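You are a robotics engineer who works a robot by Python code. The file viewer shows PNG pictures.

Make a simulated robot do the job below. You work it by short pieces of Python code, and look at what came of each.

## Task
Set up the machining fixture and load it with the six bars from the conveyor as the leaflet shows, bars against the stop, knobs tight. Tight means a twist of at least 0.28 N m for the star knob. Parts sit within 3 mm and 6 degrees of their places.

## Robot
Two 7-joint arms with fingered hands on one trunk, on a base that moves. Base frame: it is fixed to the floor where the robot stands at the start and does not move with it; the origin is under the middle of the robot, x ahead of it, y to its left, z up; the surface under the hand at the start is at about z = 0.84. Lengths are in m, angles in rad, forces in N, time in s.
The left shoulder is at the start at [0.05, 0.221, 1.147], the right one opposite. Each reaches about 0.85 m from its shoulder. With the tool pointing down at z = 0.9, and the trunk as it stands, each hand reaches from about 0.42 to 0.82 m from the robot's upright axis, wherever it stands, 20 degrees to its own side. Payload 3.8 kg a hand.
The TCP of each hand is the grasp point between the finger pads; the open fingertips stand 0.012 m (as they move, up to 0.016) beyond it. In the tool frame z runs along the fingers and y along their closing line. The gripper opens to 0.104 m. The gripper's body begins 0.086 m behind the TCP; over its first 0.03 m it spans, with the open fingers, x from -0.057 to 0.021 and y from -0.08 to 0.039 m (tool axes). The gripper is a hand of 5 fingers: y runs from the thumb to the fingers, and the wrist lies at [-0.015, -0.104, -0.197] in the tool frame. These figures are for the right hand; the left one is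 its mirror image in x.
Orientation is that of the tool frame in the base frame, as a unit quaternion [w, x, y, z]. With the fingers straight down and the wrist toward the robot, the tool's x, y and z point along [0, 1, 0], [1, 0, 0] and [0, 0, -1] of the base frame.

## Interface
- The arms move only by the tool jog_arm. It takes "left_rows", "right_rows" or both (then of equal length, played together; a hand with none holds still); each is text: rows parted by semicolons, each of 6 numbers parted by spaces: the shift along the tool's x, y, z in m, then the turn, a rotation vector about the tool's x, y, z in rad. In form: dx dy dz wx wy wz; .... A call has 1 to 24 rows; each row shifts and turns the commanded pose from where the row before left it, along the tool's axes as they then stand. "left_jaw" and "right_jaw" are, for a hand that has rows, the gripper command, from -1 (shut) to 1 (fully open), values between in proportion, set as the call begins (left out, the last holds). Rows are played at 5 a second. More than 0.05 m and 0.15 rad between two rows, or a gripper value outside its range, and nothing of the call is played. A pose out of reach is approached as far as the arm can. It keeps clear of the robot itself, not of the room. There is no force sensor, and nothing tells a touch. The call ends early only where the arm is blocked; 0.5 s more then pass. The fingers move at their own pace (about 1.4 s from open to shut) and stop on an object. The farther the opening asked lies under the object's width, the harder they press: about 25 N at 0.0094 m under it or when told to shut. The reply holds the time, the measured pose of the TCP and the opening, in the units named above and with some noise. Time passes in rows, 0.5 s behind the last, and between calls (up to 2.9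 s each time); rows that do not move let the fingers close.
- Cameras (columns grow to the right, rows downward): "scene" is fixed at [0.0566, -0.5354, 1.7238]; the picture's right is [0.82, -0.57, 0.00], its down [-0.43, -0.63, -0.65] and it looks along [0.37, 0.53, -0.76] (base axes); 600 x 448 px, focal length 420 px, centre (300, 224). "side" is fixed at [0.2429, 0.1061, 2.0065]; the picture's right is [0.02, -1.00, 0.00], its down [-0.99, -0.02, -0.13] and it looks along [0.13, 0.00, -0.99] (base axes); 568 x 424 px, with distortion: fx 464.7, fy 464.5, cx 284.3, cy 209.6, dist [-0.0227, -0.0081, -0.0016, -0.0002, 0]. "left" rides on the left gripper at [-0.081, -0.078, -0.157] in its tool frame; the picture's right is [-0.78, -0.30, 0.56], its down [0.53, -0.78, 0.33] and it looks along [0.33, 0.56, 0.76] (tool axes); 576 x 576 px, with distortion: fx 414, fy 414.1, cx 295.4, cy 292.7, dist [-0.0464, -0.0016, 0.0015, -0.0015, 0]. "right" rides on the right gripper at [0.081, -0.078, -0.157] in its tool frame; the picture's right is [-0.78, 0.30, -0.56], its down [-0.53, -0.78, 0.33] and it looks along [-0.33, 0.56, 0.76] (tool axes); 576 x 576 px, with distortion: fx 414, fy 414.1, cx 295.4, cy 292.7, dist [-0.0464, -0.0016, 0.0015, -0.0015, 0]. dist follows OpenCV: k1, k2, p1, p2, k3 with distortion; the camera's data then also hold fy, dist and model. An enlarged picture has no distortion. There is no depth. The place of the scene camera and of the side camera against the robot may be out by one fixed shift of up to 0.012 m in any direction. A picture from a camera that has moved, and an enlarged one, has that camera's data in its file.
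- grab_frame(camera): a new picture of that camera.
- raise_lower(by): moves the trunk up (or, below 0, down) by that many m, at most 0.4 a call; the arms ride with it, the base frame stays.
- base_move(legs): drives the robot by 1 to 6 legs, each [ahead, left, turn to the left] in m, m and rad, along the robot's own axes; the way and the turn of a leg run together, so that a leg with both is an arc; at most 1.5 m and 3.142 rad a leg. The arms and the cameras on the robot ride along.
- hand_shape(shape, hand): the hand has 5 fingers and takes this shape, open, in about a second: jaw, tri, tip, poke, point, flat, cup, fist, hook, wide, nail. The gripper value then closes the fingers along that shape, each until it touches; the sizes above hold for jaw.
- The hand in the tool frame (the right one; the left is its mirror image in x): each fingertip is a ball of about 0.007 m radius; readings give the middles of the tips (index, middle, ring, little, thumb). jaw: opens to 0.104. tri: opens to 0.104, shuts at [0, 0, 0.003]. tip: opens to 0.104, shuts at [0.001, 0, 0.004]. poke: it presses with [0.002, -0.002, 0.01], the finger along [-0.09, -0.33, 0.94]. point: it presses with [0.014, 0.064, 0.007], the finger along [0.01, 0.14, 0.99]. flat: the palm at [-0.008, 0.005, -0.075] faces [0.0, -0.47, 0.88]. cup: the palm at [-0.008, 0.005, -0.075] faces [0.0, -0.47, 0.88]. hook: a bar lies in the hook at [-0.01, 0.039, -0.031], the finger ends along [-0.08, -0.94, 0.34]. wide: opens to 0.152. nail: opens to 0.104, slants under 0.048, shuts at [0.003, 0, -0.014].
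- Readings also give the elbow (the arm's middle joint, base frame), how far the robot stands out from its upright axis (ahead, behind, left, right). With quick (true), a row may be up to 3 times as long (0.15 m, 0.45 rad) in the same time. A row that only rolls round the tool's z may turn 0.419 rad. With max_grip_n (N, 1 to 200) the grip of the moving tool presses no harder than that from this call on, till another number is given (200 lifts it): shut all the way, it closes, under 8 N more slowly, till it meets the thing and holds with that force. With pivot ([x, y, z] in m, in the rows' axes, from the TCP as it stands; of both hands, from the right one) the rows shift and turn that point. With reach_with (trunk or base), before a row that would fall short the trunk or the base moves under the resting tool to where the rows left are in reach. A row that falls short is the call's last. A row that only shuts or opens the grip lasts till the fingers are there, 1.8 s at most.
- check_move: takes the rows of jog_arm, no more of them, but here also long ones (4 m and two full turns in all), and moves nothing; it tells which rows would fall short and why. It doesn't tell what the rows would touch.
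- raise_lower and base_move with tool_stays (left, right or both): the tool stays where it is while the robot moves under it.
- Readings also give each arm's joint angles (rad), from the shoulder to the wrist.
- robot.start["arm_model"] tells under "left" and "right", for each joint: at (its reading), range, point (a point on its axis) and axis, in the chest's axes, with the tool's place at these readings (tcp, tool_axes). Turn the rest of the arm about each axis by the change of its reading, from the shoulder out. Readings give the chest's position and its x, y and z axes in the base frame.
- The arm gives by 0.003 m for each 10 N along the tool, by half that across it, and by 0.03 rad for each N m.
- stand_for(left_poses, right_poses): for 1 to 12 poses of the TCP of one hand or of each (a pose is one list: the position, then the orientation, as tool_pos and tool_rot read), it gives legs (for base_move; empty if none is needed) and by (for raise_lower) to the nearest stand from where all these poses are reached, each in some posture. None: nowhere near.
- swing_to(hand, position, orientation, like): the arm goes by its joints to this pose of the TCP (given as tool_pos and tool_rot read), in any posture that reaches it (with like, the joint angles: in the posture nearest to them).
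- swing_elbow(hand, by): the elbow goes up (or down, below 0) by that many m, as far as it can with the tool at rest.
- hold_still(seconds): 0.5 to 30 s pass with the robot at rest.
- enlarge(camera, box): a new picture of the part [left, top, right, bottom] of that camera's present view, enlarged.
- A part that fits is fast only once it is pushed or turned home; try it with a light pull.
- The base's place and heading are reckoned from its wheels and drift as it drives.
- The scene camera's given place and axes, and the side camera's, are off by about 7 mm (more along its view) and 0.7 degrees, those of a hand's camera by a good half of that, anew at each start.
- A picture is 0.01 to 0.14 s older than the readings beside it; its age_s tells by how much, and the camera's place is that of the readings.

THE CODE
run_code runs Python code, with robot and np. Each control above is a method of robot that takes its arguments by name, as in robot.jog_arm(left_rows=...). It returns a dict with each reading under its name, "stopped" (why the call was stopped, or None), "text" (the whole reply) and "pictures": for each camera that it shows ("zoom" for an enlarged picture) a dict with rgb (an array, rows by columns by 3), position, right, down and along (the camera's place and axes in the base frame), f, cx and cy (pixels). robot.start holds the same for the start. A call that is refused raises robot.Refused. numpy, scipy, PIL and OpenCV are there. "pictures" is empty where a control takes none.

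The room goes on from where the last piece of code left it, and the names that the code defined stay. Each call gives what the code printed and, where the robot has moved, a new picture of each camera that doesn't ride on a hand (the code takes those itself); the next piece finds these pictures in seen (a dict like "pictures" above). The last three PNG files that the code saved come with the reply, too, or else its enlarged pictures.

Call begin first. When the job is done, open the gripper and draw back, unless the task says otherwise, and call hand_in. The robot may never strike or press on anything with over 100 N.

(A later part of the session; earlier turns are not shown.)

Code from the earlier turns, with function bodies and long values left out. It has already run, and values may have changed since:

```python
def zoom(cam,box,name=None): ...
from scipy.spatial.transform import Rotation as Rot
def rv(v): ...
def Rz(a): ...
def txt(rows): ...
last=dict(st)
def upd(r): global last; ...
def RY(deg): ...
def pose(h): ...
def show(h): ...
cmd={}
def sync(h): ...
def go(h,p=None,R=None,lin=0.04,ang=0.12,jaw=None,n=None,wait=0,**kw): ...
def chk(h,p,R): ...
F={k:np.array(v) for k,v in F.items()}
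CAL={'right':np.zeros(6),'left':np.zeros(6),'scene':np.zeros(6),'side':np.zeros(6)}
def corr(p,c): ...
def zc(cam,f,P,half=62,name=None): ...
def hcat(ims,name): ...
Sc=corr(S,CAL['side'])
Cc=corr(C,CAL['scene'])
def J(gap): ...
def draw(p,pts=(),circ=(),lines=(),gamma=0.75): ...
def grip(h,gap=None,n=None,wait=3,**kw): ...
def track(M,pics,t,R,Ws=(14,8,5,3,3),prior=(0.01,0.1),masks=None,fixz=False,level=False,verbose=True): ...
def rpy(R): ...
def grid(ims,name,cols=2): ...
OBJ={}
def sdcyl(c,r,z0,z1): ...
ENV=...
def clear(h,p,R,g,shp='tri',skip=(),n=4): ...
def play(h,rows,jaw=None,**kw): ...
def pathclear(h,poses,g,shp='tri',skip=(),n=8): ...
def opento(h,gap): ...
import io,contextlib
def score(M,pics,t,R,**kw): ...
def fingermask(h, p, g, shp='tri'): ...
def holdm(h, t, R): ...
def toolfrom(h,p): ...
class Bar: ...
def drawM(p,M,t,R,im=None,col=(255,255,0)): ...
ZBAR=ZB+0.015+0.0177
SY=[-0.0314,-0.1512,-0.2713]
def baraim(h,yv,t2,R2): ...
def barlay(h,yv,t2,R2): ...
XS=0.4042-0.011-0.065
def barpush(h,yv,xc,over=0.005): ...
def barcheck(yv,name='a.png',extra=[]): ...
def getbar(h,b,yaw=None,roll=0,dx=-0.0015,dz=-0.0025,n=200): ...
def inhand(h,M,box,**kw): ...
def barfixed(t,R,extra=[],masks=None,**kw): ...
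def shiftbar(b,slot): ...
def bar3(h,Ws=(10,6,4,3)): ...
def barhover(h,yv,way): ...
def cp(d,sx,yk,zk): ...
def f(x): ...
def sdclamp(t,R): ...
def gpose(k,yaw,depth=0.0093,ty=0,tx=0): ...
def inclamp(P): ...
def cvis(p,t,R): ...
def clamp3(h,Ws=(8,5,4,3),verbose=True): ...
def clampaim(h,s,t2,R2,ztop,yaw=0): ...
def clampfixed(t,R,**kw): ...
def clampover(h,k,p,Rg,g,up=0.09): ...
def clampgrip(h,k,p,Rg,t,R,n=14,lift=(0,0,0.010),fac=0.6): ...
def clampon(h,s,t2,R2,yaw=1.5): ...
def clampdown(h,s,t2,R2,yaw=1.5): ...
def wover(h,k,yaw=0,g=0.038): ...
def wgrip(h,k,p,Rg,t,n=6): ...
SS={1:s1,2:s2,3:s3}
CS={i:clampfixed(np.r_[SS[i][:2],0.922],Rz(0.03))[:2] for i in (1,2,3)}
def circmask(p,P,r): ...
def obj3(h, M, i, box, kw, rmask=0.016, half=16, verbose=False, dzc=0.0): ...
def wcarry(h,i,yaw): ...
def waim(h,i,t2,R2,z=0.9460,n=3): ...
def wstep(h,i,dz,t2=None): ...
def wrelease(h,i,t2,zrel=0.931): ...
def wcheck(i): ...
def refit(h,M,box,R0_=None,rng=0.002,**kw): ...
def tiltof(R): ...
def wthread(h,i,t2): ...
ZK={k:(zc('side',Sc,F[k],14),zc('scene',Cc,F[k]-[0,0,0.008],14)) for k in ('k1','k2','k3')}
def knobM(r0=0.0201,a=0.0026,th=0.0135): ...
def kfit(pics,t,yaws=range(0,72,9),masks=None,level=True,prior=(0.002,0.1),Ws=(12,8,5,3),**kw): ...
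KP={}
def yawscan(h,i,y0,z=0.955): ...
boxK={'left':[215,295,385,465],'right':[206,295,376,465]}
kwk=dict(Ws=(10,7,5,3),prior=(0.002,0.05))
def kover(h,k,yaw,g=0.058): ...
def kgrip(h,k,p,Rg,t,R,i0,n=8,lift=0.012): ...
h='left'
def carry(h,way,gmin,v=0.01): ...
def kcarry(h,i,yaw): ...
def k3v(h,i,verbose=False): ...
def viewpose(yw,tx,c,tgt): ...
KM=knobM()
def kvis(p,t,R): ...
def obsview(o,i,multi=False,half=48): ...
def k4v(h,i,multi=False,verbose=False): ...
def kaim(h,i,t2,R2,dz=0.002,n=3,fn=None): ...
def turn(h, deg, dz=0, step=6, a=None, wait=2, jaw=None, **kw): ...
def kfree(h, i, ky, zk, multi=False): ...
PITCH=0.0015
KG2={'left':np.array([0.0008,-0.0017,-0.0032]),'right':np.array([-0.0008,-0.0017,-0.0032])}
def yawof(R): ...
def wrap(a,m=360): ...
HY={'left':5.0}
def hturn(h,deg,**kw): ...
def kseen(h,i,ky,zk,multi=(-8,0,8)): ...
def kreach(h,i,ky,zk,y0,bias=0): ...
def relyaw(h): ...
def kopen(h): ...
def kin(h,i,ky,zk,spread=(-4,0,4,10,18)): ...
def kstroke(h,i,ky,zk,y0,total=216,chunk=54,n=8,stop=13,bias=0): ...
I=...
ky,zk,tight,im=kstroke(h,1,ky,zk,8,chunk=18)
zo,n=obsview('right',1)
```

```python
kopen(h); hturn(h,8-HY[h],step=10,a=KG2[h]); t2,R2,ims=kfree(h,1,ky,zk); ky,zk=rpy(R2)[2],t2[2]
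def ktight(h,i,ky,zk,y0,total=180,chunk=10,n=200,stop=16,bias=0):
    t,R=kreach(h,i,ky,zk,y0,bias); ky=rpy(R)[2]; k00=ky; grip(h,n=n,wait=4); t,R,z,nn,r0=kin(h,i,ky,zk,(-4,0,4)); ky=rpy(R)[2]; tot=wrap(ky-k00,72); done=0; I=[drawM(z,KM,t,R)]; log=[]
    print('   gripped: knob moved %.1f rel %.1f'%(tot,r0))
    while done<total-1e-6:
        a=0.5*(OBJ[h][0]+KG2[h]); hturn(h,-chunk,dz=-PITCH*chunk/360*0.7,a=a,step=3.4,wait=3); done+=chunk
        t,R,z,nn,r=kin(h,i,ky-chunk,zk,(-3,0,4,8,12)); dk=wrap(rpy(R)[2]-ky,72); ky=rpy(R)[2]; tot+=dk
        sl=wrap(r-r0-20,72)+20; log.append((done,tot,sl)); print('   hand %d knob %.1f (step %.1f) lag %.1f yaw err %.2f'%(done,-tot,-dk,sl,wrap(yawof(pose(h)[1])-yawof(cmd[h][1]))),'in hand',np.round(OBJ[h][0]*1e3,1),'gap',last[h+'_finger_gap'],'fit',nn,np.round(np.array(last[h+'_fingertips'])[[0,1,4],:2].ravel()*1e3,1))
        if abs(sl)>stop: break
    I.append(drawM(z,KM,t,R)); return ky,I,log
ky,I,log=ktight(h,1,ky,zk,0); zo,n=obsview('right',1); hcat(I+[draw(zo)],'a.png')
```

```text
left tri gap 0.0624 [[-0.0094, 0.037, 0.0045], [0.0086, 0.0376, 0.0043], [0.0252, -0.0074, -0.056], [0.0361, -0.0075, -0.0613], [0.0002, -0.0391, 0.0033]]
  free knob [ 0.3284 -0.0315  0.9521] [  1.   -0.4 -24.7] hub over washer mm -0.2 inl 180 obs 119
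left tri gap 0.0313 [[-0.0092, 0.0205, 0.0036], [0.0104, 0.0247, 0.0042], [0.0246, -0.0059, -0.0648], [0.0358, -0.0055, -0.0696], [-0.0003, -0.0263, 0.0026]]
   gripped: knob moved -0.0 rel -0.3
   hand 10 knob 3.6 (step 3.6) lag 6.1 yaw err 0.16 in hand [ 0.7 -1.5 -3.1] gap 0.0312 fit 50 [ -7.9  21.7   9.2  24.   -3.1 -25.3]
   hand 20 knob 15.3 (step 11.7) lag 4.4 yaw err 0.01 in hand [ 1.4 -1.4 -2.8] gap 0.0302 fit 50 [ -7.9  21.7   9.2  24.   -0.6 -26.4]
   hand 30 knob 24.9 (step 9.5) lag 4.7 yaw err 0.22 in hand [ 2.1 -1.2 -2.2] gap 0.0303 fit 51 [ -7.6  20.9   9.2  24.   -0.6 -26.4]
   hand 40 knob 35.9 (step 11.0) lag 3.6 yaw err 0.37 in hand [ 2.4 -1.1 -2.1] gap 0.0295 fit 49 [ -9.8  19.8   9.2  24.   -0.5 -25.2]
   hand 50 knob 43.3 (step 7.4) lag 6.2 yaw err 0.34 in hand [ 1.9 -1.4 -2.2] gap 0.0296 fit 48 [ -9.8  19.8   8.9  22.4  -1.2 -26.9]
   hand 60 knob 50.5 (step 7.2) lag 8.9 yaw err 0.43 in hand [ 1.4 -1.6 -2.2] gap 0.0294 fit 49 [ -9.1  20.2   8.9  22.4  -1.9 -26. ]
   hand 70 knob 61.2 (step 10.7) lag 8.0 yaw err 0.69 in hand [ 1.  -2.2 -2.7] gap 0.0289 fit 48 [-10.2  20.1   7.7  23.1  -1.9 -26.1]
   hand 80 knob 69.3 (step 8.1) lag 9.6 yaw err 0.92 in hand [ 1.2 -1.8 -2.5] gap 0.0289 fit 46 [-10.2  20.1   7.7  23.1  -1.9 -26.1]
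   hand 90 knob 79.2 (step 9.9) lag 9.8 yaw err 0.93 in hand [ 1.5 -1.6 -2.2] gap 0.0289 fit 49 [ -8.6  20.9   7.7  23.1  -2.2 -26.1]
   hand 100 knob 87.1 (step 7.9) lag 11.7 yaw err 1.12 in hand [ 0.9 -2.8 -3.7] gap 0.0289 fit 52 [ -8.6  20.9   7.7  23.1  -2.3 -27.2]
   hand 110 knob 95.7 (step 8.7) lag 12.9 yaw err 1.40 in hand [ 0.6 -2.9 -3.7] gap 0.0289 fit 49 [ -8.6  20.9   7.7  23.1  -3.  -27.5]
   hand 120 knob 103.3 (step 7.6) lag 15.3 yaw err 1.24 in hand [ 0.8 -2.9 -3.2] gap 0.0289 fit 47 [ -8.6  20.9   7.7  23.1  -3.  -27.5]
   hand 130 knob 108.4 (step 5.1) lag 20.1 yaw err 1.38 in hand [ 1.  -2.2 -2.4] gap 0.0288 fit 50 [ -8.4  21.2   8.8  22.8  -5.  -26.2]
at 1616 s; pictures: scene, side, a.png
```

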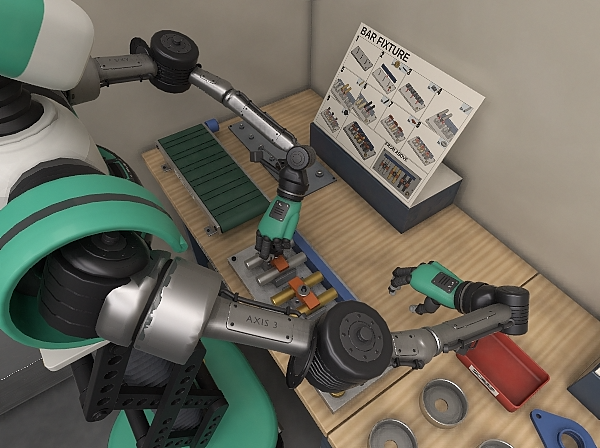

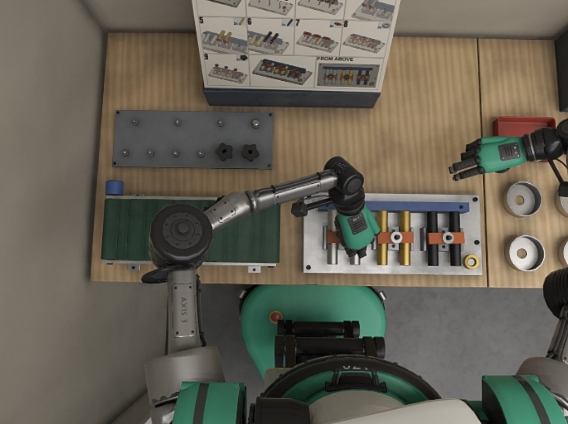

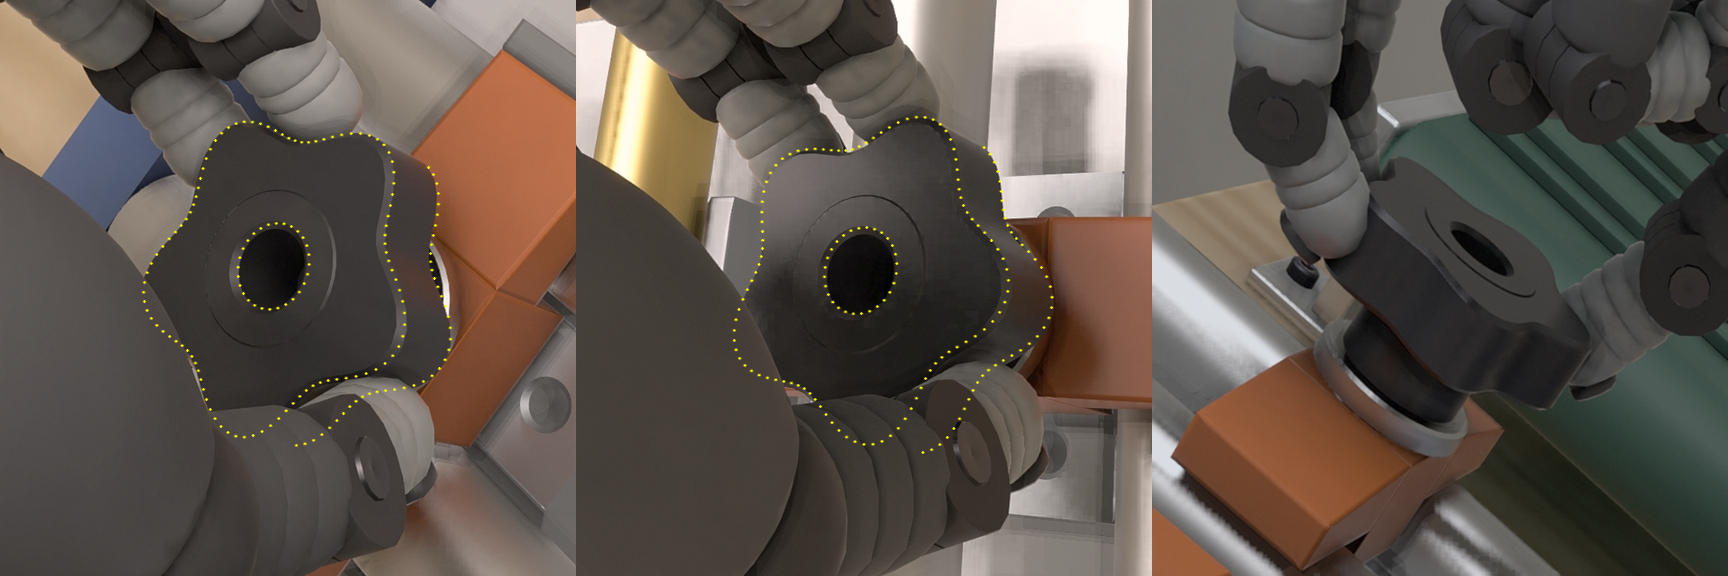

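```python
def yerr(h,n=4):
    e=[]
    for k in range(n): upd(robot.hold_still(seconds=0.5)); e.append(np.degrees(Rot.from_matrix(pose(h)[1]@cmd[h][1].T).as_rotvec()))
    return np.mean(e,0)
e1=yerr(h); hturn(h,4,step=2,a=OBJ[h][0]); kopen(h); hturn(h,-4,step=2,a=OBJ[h][0]); e0=yerr(h); print('loaded',e1,'free',e0,'twist N m %.2f'%(np.radians(e1[2]-e0[2])/0.03))
go(h,cmd[h][0]+[0,0,0.045],lin=0.01); hturn(h,-10-HY[h],step=10,a=KG2[h]); go(h,(0.44,0.20,1.03),RY(0)); go(h,(0.46,0.42,1.05),RY(0))
t2,R2,ims=kfree(h,1,ky,zk-0.0004); KS={1:(t2,R2)}
t,R,i2=clampfixed(*CS[1]); CS[1]=(t,R)
for s_ in (1,-1): barfixed(np.array([XS,SY[0]+s_*0.027,ZBAR]),np.eye(3),level=True)
grid(ims+i2,'a.png'); ENV['K1']=sdcyl(SS[1],0.023,0.927,0.953)
```

```text
left tri gap 0.062 [[-0.0089, 0.0381, 0.0036], [0.0087, 0.0374, 0.0041], [0.0255, -0.0068, -0.0557], [0.0361, -0.009, -0.063], [0.0002, -0.0387, 0.0026]]
loaded [0.1568 0.0015 1.2859] free [ 0.4129 -0.3897 -0.2099] twist N m 0.87
  free knob [ 0.328  -0.0316  0.9522] [   1.4    0.3 -132.5] hub over washer mm -0.1 inl 304 obs 107
track [ 0.327  -0.0317  0.9218] rot deg [0.28 0.36 0.53]  inl ['117/230', '134/231']
track [ 0.3287 -0.0044  0.8951] rot deg [ 0.    0.   -0.28]  inl ['128/166', '108/166']
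track [ 0.3283 -0.0583  0.8948] rot deg [ 0.    0.   -0.28]  inl ['111/166', '133/166']
at 1635 s; pictures: scene, side, a.png
```

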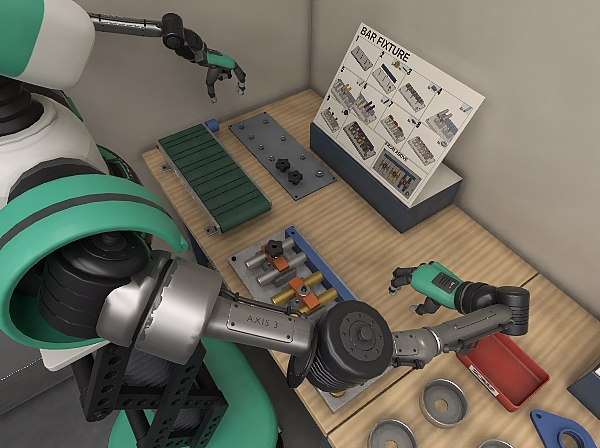

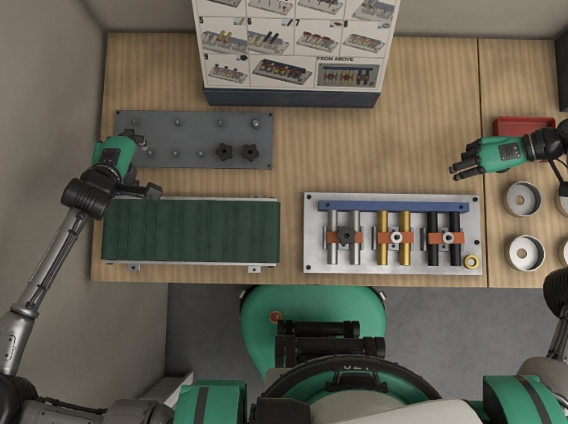

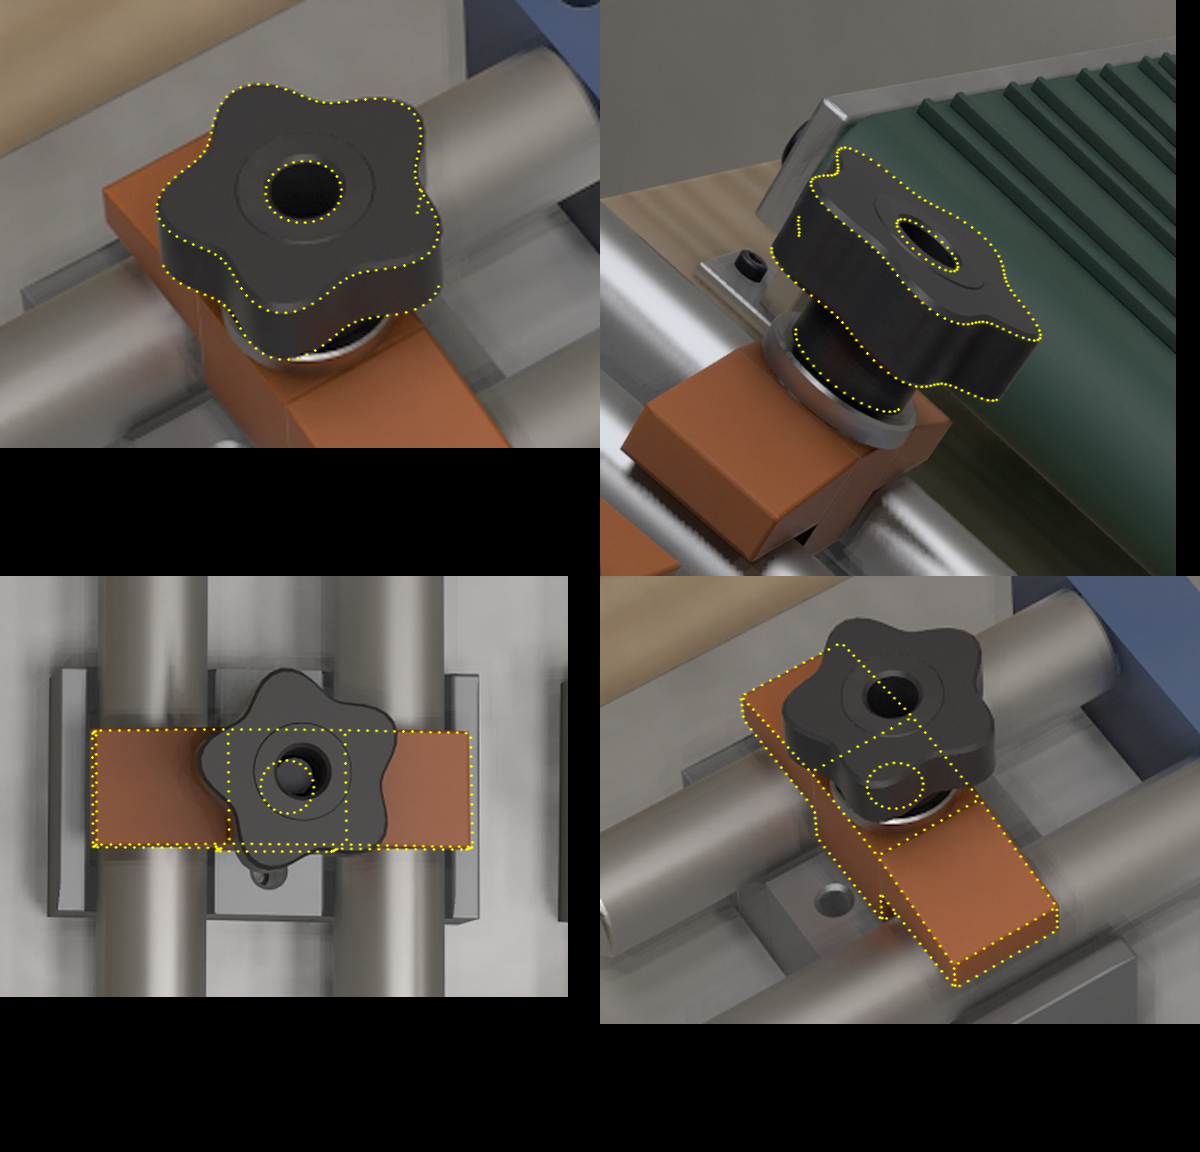

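```python
p_,R_,uv=viewpose(95,-20,(0.39,-0.52,1.08),SS[2]); c_=chk('right',p_,R_); print(p_,uv,c_,clear('right',p_,R_,0.036,n=2))
if c_.startswith('every'): go('right',p_,R_,wait=2)
show('right')
ZK['k2']=(zc('side',Sc,F['k2'],14),zc('scene',Cc,F['k2']-[0,0,0.008],14)); KP['k2']=track(KM,list(ZK['k2']),*KP['k2'],Ws=(6,4,3),prior=(0.002,0.05))
KG=np.array([0.0005,-0.0015,-0.0035])
kgrip(h,'k2',*kover(h,'k2',rpy(KP['k2'][1])[2]))
```

```text
[ 0.4596 -0.3864  0.9591] [204.158  101.5996] every row is in reach [(66.2, 'rail'), (85.8, 'plate')]
right [ 0.458  -0.3855  0.9629] yaw 94.61 tilt 19.64 1.83 gap 0.0338 q [ 1.1   0.62 -1.28  0.13  2.3  -1.82 -2.25] t 1637.1
track [0.5381 0.2618 0.882 ] rot deg [ 1.14 -0.17 20.11]  inl ['105/170', '122/170']
every row is in reach (19.0, 'tray')
left [0.5407 0.2637 0.899 ] yaw 20.20 tilt -0.04 -0.25 gap 0.0587 q [ 1.22  0.83 -1.81  1.51  0.56 -0.9   1.57] t 1642.1
left tri gap 0.0587 [[-0.0089, 0.0371, 0.0039], [0.0087, 0.0357, 0.004], [0.0255, -0.0068, -0.0557], [0.0361, -0.009, -0.063], [-0.0004, -0.0367, 0.0026]]
track [0.5379 0.2618 0.8849] rot deg [ 0.   -0.   20.06]  inl ['109/163']
off [-0.0001 -0.      0.0028]
left [0.5398 0.2623 0.8798] yaw 20.20 tilt 0.12 -0.23 gap 0.0587 q [ 1.2   0.8  -1.84  1.46  0.54 -0.87  1.61] t 1645.1
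track [0.5386 0.2624 0.8837] rot deg [-0.01 -0.12 19.85]  inl ['96/164']
   in hand [-1.51 -1.07 -3.85] [ 0.   -0.    0.23] gap 0.0587
left tri gap 0.0357 [[-0.0091, 0.0244, 0.0041], [0.0098, 0.0242, 0.0042], [0.0258, -0.005, -0.0657], [0.0372, -0.0067, -0.0692], [0.0, -0.0284, 0.0029]]
[76, 74, 75, 76, 74, 53, 67, 55, 53] [0.538 0.263 0.882] [ 0.8  0.2 21.2] in hand [-0.9 -1.8 -2.5]
track [0.5382 0.2629 0.8948] rot deg [ 0.56  1.43 21.81]  inl ['76/107']
   in hand [-0.8  -1.57 -2.31] [ 1.26  0.31 -0.49] gap 0.0357
track [0.5379 0.2619 0.8934] rot deg [ 0.7   1.47 21.73]  inl ['76/107']
   in hand [-0.77 -1.54 -2.22] [-0.1   0.07 -0.05] gap 0.0357
left tri gap 0.0357 [[-0.0091, 0.0244, 0.0041], [0.0098, 0.0242, 0.0042], [0.0252, -0.004, -0.066], [0.0371, -0.0047, -0.0712], [0.0, -0.0284, 0.0029]]
at 1653 s; pictures: scene, side, a.png
```

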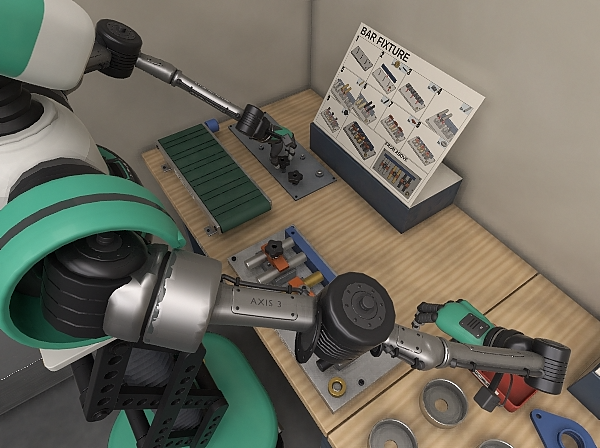

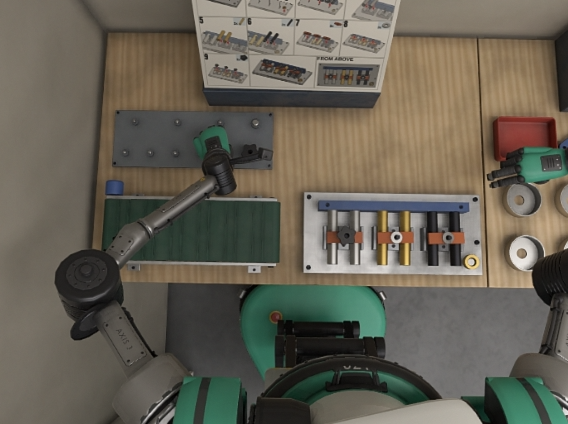

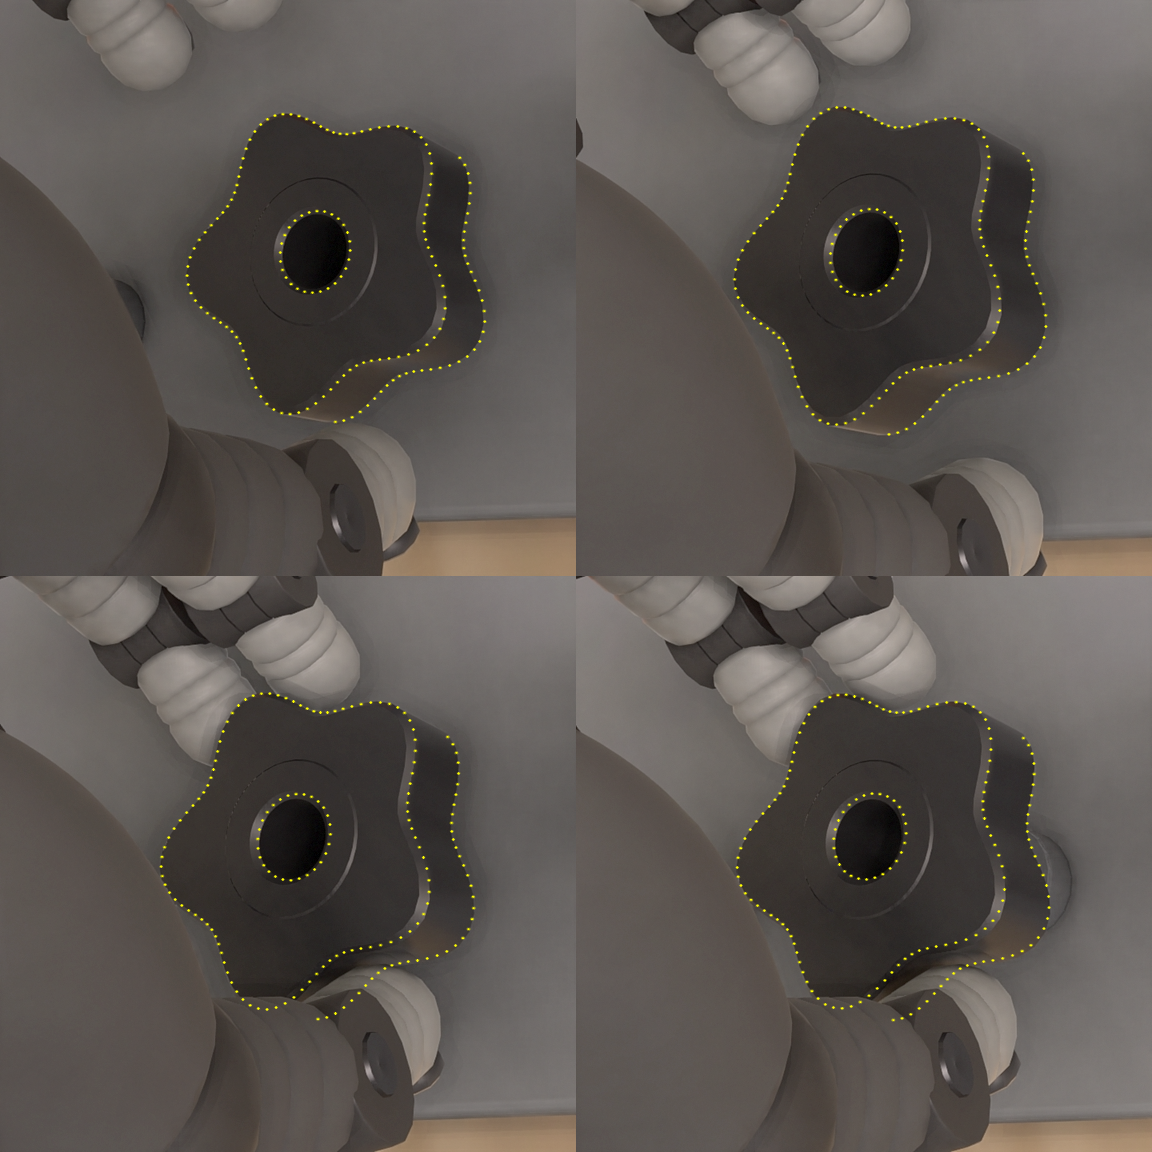

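```python
for yw,tx,c in [(80,-20,(0.28,-0.52,1.08)),(75,-20,(0.27,-0.52,1.08))]:
    p_,R_,uv=viewpose(yw,tx,c,SS[2]); c_=chk('right',p_,R_); pc=pathclear('right',[cmd['right'],(p_,R_)],0.036); print(p_,uv,c_,pc)
    if c_.startswith('every') and pc[0]>20: go('right',p_,R_,lin=0.02,wait=2); break
show('right'); print(last['right_elbow'])
kcarry(h,2,-5); refit(h,KM,boxK[h],rng=0.001); t2,R2,ims=k4v(h,2,True,True); hcat(ims,'a.png')
```

```text
[ 0.3818 -0.409   0.9591] [216.4008 112.0737] every row is in reach (62.2, 'rail')
right [ 0.3809 -0.4087  0.9607] yaw 79.97 tilt 19.24 -3.31 gap 0.0338 q [ 0.55  1.26 -0.95  1.15  2.51 -1.33 -1.96] t 1654.4
[0.0862, -0.4907, 1.2584]
every row is in reach (13.0, 'st2')
0.0357 0.0364 0.0359 0.0359 0.0359 0.0359 0.0359 0.0359 left [ 0.3296 -0.1516  0.9782] yaw 15.27 tilt -0.07 -0.09 gap 0.0359 q [ 1.02 -0.1  -1.66  1.62  0.42 -1.83  1.93] t 1673.0
[68, 70, 70, 63, 70, 70, 61, 61, 58] [ 0.3279 -0.1519  0.9816] [ 1.4  1.  16.8] in hand [-0.9 -1.7 -2.5]
   in hand [-0.97 -2.38 -3.06] [-1.23 -0.5   0.21] gap 0.0359
track [ 0.327  -0.1516  0.9809] rot deg [ 1.36 -1.09 16.22]  inl ['19/86', '58/129', '0/1']
track [ 0.327  -0.1516  0.9807] rot deg [ 1.22 -0.64 16.51]  inl ['19/86', '43/132', '0/1', '66/105']
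  knob top [ 0.327  -0.1516  0.9807] [ 1.2 -0.6 16.5] hub to stud top mm [-0.8  0.3 16.8] obs 93 [ 2.4 -2.5  0.3] hand-joint [ 0.3 -0.6  1.5]
at 1673 s; pictures: scene, side, a.png
```

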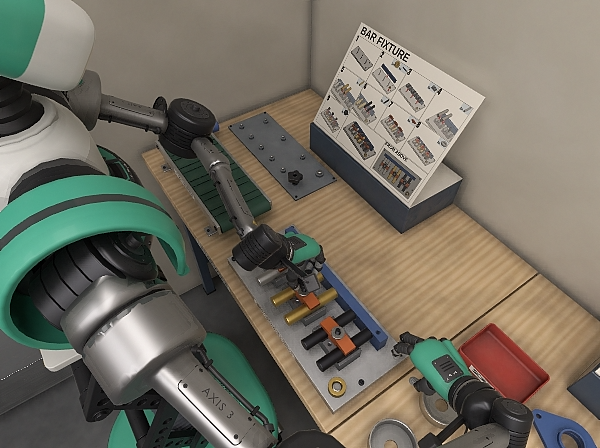

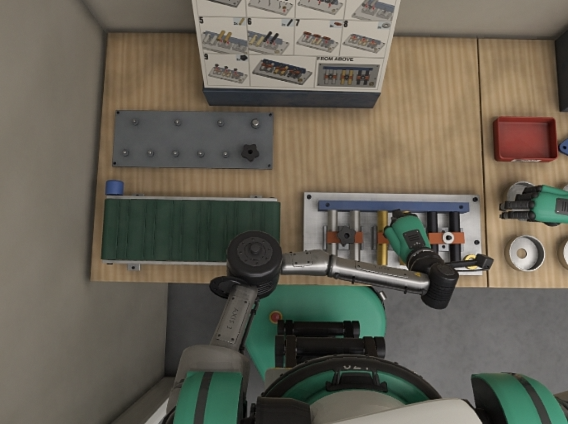

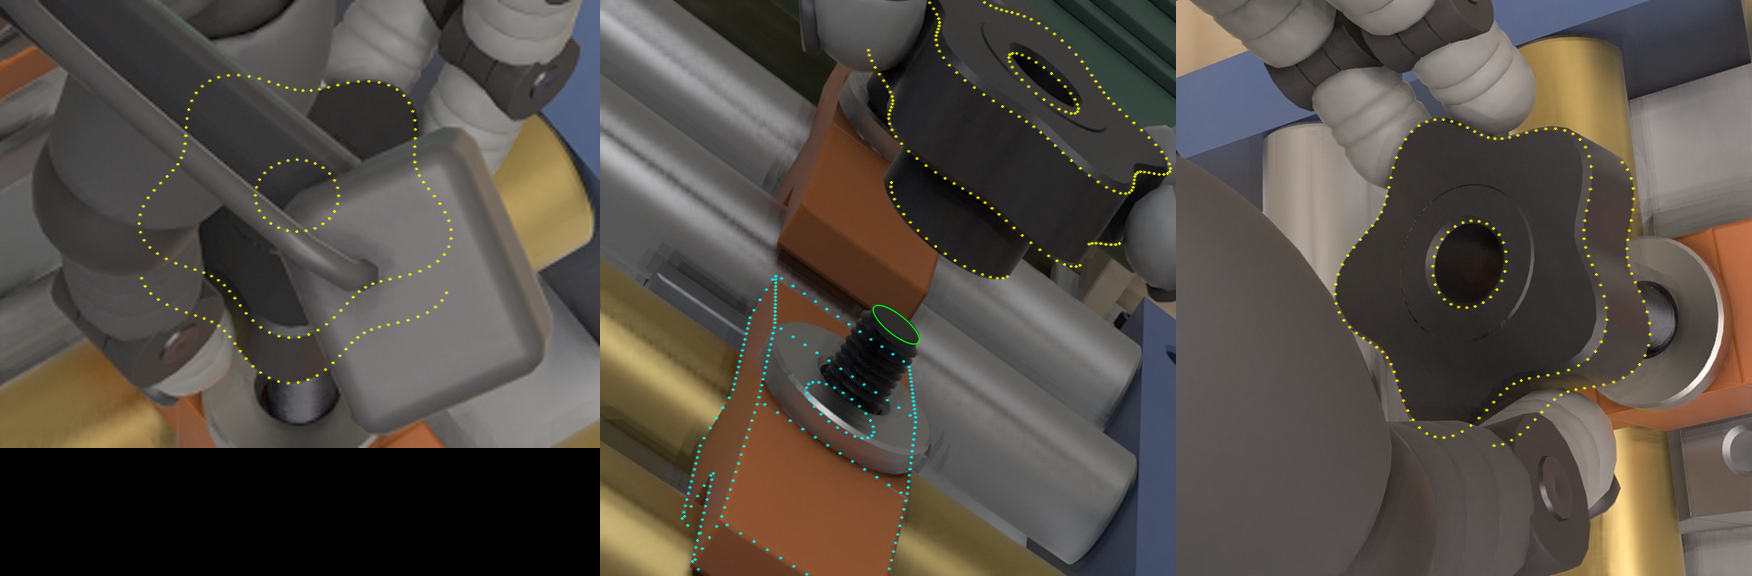

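```python
print(cmd[h][0],pose(h)[0]); print({k:last[k] for k in last if 'chest' in k})
sync(h); HY[h]=yawof(cmd[h][1]); hturn(h,-10-HY[h],dz=-0.005,step=4)
t2,R2,ims=k4v(h,2,False,True); t2,R2=kaim(h,2,t2,R2); show(h)
```

```text
[ 0.3293 -0.1502  0.9718] [ 0.3296 -0.1516  0.9782]
{'chest position': [-0.0289, -0.001, 1.3454], 'chest axes': [[1.0, 0.0, -0.0058], [0.0, 1.0, 0.0002], [0.0058, -0.0002, 1.0]]}
   in hand [-0.59 -2.08 -2.85] [-0.74 -2.25  0.73] gap 0.0365
track [ 0.3279 -0.1525  0.9758] rot deg [-0.68 -0.53 -9.23]  inl ['79/129', '64/156']
track [ 0.3279 -0.1524  0.9758] rot deg [-0.8  -0.63 -9.23]  inl ['74/129', '63/156', '72/110']
  knob top [ 0.3279 -0.1524  0.9758] [-0.8 -0.6 -9.2] hub to stud top mm [ 0.1 -1.4 11.8] obs 91 [ 2.3 -2.6  0.4] hand-joint [-0.1 -0.5  0.6]
   in hand [-0.57 -2.22 -2.98] [ 0.31  0.2  -0.51] gap 0.0365
  knob top [ 0.3281 -0.1517  0.9656] [ 0.6  0.3 -8.6] hub to stud top mm [-0.1 -0.1  1.6] obs 88 [ 2.3 -2.7  0.4] hand-joint [0.9 0.4 0.7]
left [ 0.3295 -0.152   0.9628] yaw -9.98 tilt 0.76 0.34 gap 0.0365 q [ 1.03  0.04 -1.69  1.74  0.37 -1.54  1.58] t 1676.6
at 1677 s; pictures: scene, side, a.png
```

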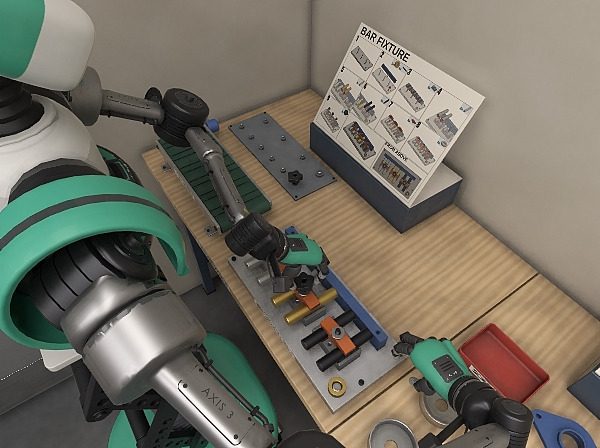

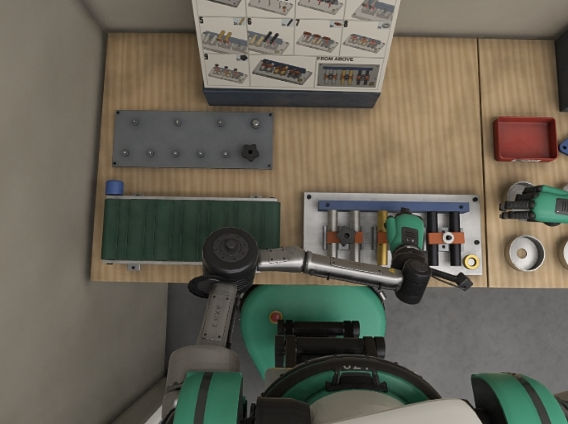

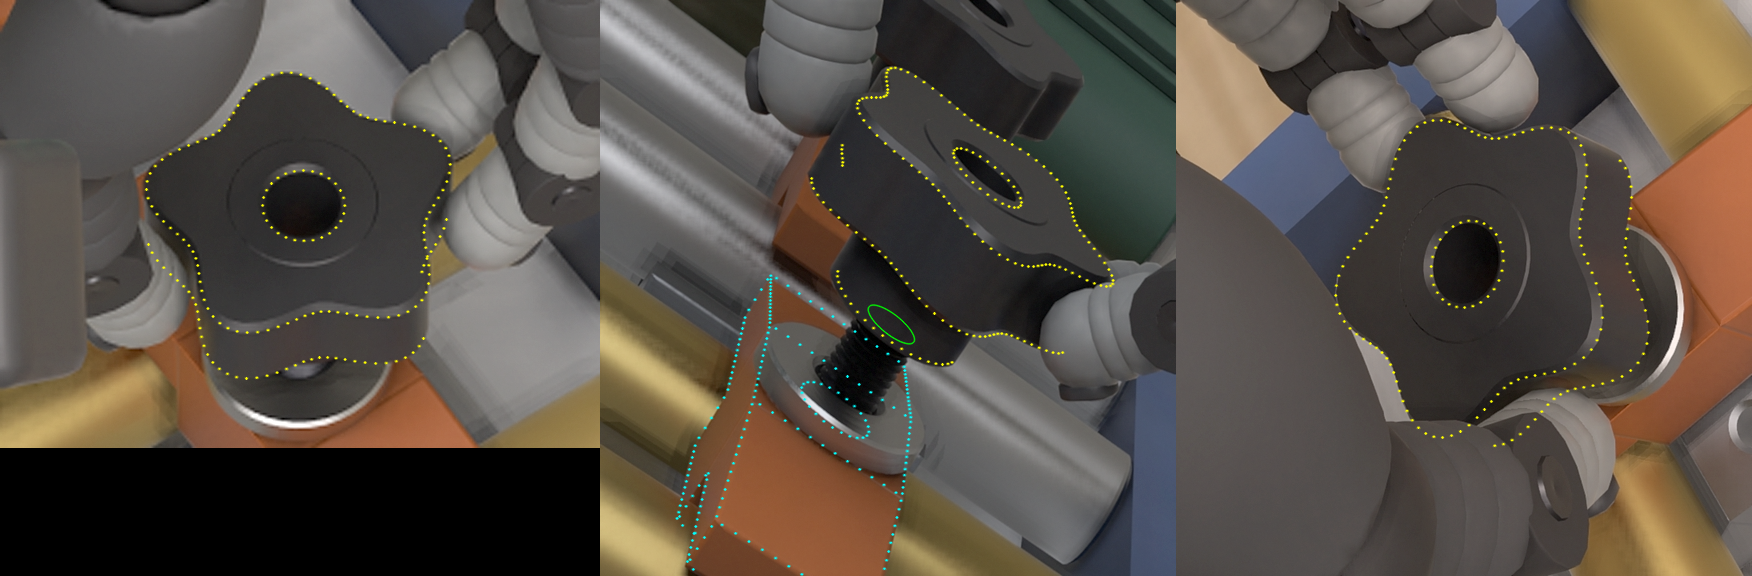

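```python
def kseat(h,i,t2,fn=None):
    z0=cmd[h][0][2]; zk=t2[2]
    for k in range(6):
        go(h,cmd[h][0]+np.r_[0.4*(SS[i]-t2)[:2],-0.002],lin=0.001,wait=2); t2,R2,ims=(fn or k4v)(h,i); lag=(t2[2]-zk)-(cmd[h][0][2]-z0); print('   cmd down %.1f lag %.1f'%((z0-cmd[h][0][2])*1e3,lag*1e3))
        if lag>0.0015 and t2[2]<0.9595 or lag>0.003 or tiltof(R2)>4: break
    hcat(ims,'a.png'); return t2,R2
t2,R2=kseat(h,2,t2)
def yrange(h):
    import re; out=[]
    for sg in (1,-1):
        s_=robot.check_move(**{h+'_rows':txt([np.r_[0,0,0,0,0,-sg*np.radians(10)]]*24)})['text'].split('\n')[0]; m=re.search(r'row (\d+)',s_)
        out.append((round(HY[h]+sg*10*(int(m.group(1))-1)),s_[s_.find('('):][:60]) if m else (round(HY[h]+sg*240),''))
    return out
print(yrange(h))
```

```text
in hand [-0.58 -2.21 -2.98] [ 0.09  0.04 -0.01] gap 0.0365
  knob top [ 0.3274 -0.1517  0.9636] [ 0.7  0.7 -8.5] hub to stud top mm [-1.  -0.  -0.4] obs 89 [ 2.3 -2.7  0.4] hand-joint [-0.9  0.8  0.7]
   cmd down 2.0 lag 0.1
   in hand [-0.58 -2.25 -3.09] [ 0.06  0.45 -0.06] gap 0.0365
  knob top [ 0.3282 -0.1517  0.9616] [ 1.1  0.2 -8.5] hub to stud top mm [-0.   0.2 -2.4] obs 91 [ 2.3 -2.7  0.4] hand-joint [-0.9  0.5  0.8]
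   cmd down 4.0 lag 0.1
   in hand [-0.77 -2.27 -3.69] [ 0.38  0.11 -0.74] gap 0.0365
  knob top [ 0.3284 -0.1513  0.9592] [ 1.1  0.8 -7.9] hub to stud top mm [-0.1  0.5 -4.8] obs 91 [ 2.3 -2.7  0.4] hand-joint [-0.8  0.9  0.5]
   cmd down 6.0 lag -0.4
   in hand [-0.44 -2.27 -3.2 ] [-0.45  0.43  0.01] gap 0.0365
  knob top [ 0.3284 -0.1514  0.9578] [ 1.7  0.3 -7.8] hub to stud top mm [ 0.2  0.7 -6.1] obs 91 [ 2.4 -2.7  0.4] hand-joint [ 0.3 -0.7 -0.4]
   cmd down 8.0 lag 0.3
   in hand [-0.37 -2.01 -3.59] [ 0.08  0.08 -0.03] gap 0.0365
  knob top [ 0.3284 -0.1514  0.9579] [ 1.7  0.3 -7.7] hub to stud top mm [ 0.2  0.7 -6.1] obs 87 [ 2.3 -2.7  0.4] hand-joint [-0.3 -0.5  0.5]
   cmd down 10.0 lag 2.3
[(50, "(row 7: the arm would meet the robot's body; short by 0.0 m "), (-180, '(row 18: joint 2 at its end (1 is at the shoulder); short by')]
at 1682 s; pictures: scene, side, a.png
```

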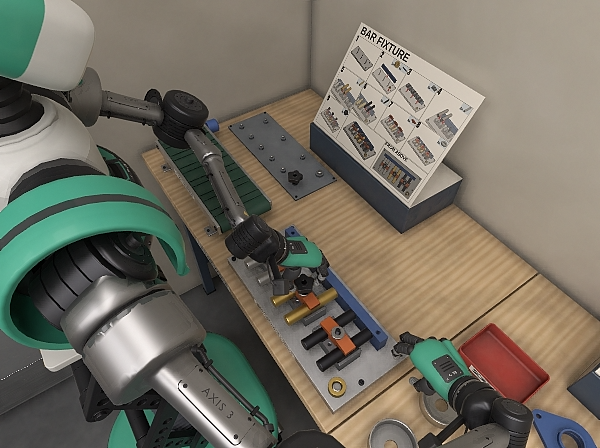

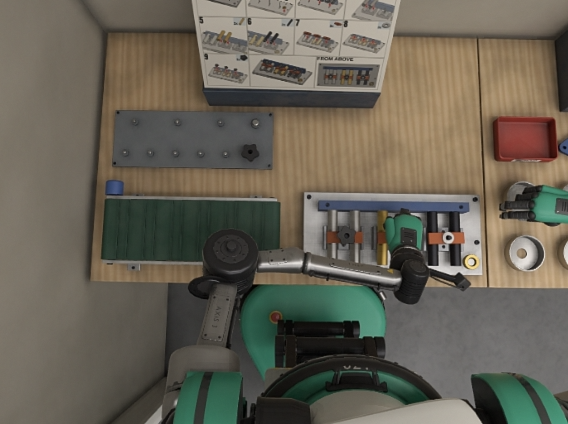

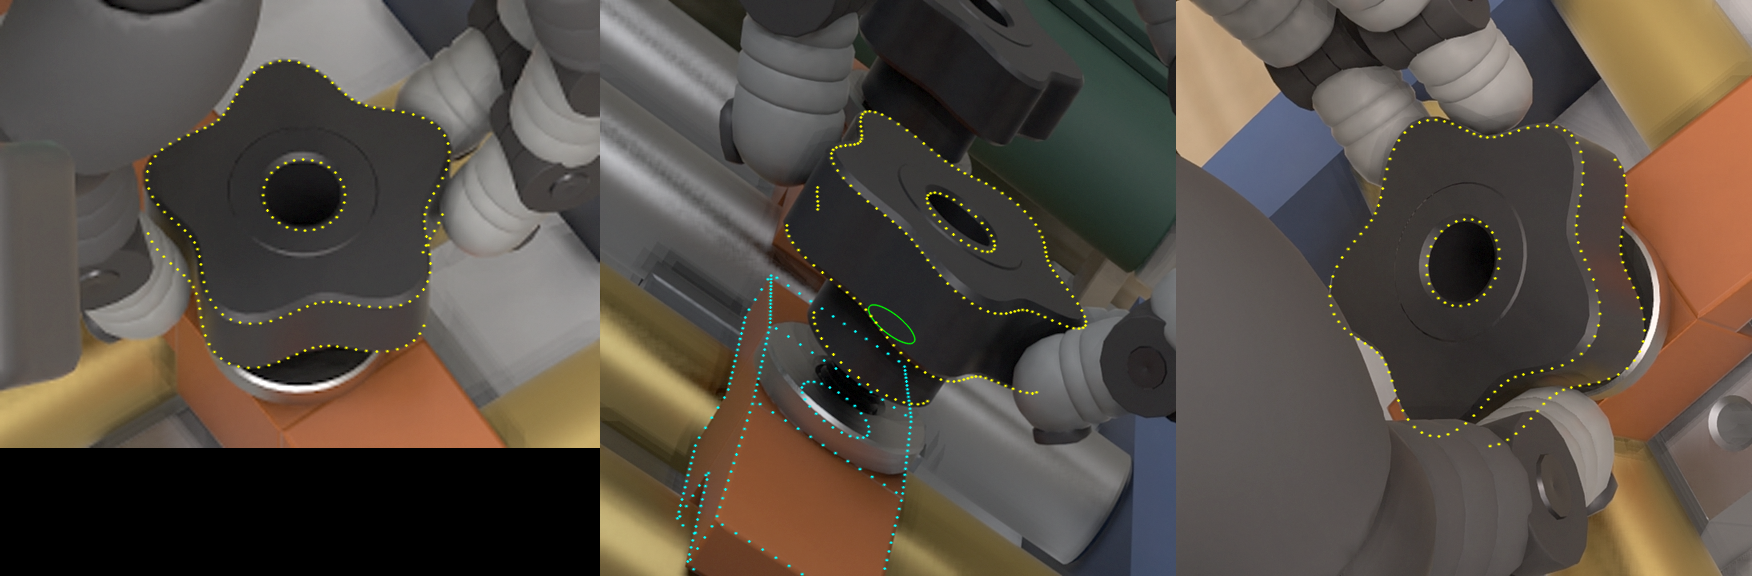

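```python
def kstroke(h,i,ky,zk,y0,yend,chunk=54,n=8,stop=13,maxtot=999):
    t,R=kreach(h,i,ky,zk,y0,0); ky=rpy(R)[2]; grip(h,n=n,wait=3); t,R,z,nn,r0=kin(h,i,ky,zk,(-4,0,4)); done=0; ky=rpy(R)[2]; tight=False; sl=0; total=min(HY[h]-yend,maxtot); out=[]
    while done<total-1e-6:
        d=min(chunk,total-done); a=0.5*(OBJ[h][0]+KG2[h]); hturn(h,-d,dz=-PITCH*d/360,a=a); done+=d
        t,R,z,nn,r=kin(h,i,ky-d,zk-PITCH*done/360,(-4,0,4,10,18,28,38)); ky=rpy(R)[2]
        sl=wrap(r-r0-20,72)+20; out.append('%d:%.1f'%(done,sl))
        if abs(sl)>stop: tight=True; break
    print('   turned:lag',out,'in hand',np.round(OBJ[h][0]*1e3,1),'q',np.round(last[h+'_joint_angles'],2) if h+'_joint_angles' in last else '')
    return ky,zk-PITCH*(done-sl)/360,tight,drawM(z,KM,t,R),done-sl
def kback(h,i,ky,zk,yv):
    with contextlib.redirect_stdout(io.StringIO()): kopen(h)
    hturn(h,yv-HY[h],step=10,a=KG2[h]); t2,R2,ims=kfree(h,i,ky,zk); return rpy(R2)[2],t2[2],ims
ky0=rpy(R2)[2]; zk=t2[2]
hturn(h,-72,dz=-0.0002); t,R,z,nn,r=kin(h,2,ky0-72,zk); hturn(h,-72,dz=-0.0003); t,R,z,nn,r=kin(h,2,rpy(R)[2]-72,zk-0.0005); ky=rpy(R)[2]; CUM=144-wrap(ky-(ky0-144),72); show(h)
go(h,cmd[h][0]+[0,0,0.001]); ky,zk,ims=kback(h,2,ky,zk-0.0005,-10); print('cum',CUM); I=[ims[1]]
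for s_ in range(3):
    ky,zk,tight,im,d=kstroke(h,2,ky,zk,0,-160); CUM+=d; ky,zk,ims=kback(h,2,ky,zk,-10); print('cum',CUM); I.append(ims[1])
    if tight: break
grid(I,'a.png'); show(h)
```

```text
left [ 0.326  -0.151   0.9545] yaw -153.75 tilt -0.05 -0.51 gap 0.0344 q [ 1.17 -0.09 -1.62  1.03  1.88 -1.36 -1.66] t 1688.3
  free knob [ 0.3283 -0.1513  0.9573] [   1.6    0.2 -148.6] hub over washer mm 5.0 inl 179 obs 89
cum 141.167843710177
left tri gap 0.0352 [[-0.008, 0.0226, 0.0046], [0.0079, 0.0259, 0.0039], [0.0248, -0.0071, -0.0638], [0.0358, -0.006, -0.0702], [0.0002, -0.0268, 0.0031]]
   turned:lag ['54:3.2', '108:4.7', '155:4.6'] in hand [ 1.4 -1.6 -2.6] q 
  free knob [ 0.3282 -0.1513  0.9566] [ 1.6  0.  59.8] hub over washer mm 4.3 inl 195 obs 89
cum 291.803671061322
left tri gap 0.0339 [[-0.0091, 0.0233, 0.0039], [0.0095, 0.025, 0.0041], [0.0252, -0.0054, -0.0649], [0.0377, -0.0063, -0.0705], [0.0001, -0.0265, 0.0031]]
   turned:lag ['54:1.4', '108:5.3', '147:5.1'] in hand [ 0.6 -2.6 -1.8] q 
  free knob [ 0.3282 -0.1513  0.956 ] [  1.6  -0.  -82.5] hub over washer mm 3.7 inl 189 obs 88
cum 434.21058825649465
left tri gap 0.0365 [[-0.0091, 0.0226, 0.004], [0.008, 0.0247, 0.0044], [0.0249, -0.0061, -0.065], [0.0362, -0.0067, -0.0711], [-0.0006, -0.0269, 0.0026]]
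   turned:lag ['54:2.0', '108:4.5', '149:4.0'] in hand [ 0.5 -2.9 -2.5] q 
  free knob [ 0.3282 -0.1513  0.9554] [  1.5  -0.  132.8] hub over washer mm 3.1 inl 190 obs 87
cum 579.3735928205734
left [ 0.3277 -0.1519  0.9541] yaw -9.90 tilt 0.07 -0.09 gap 0.0609 q [ 0.91  0.06 -1.62  1.73  0.25 -1.56  1.5 ] t 1751.5
at 1752 s; pictures: scene, side, a.png
```

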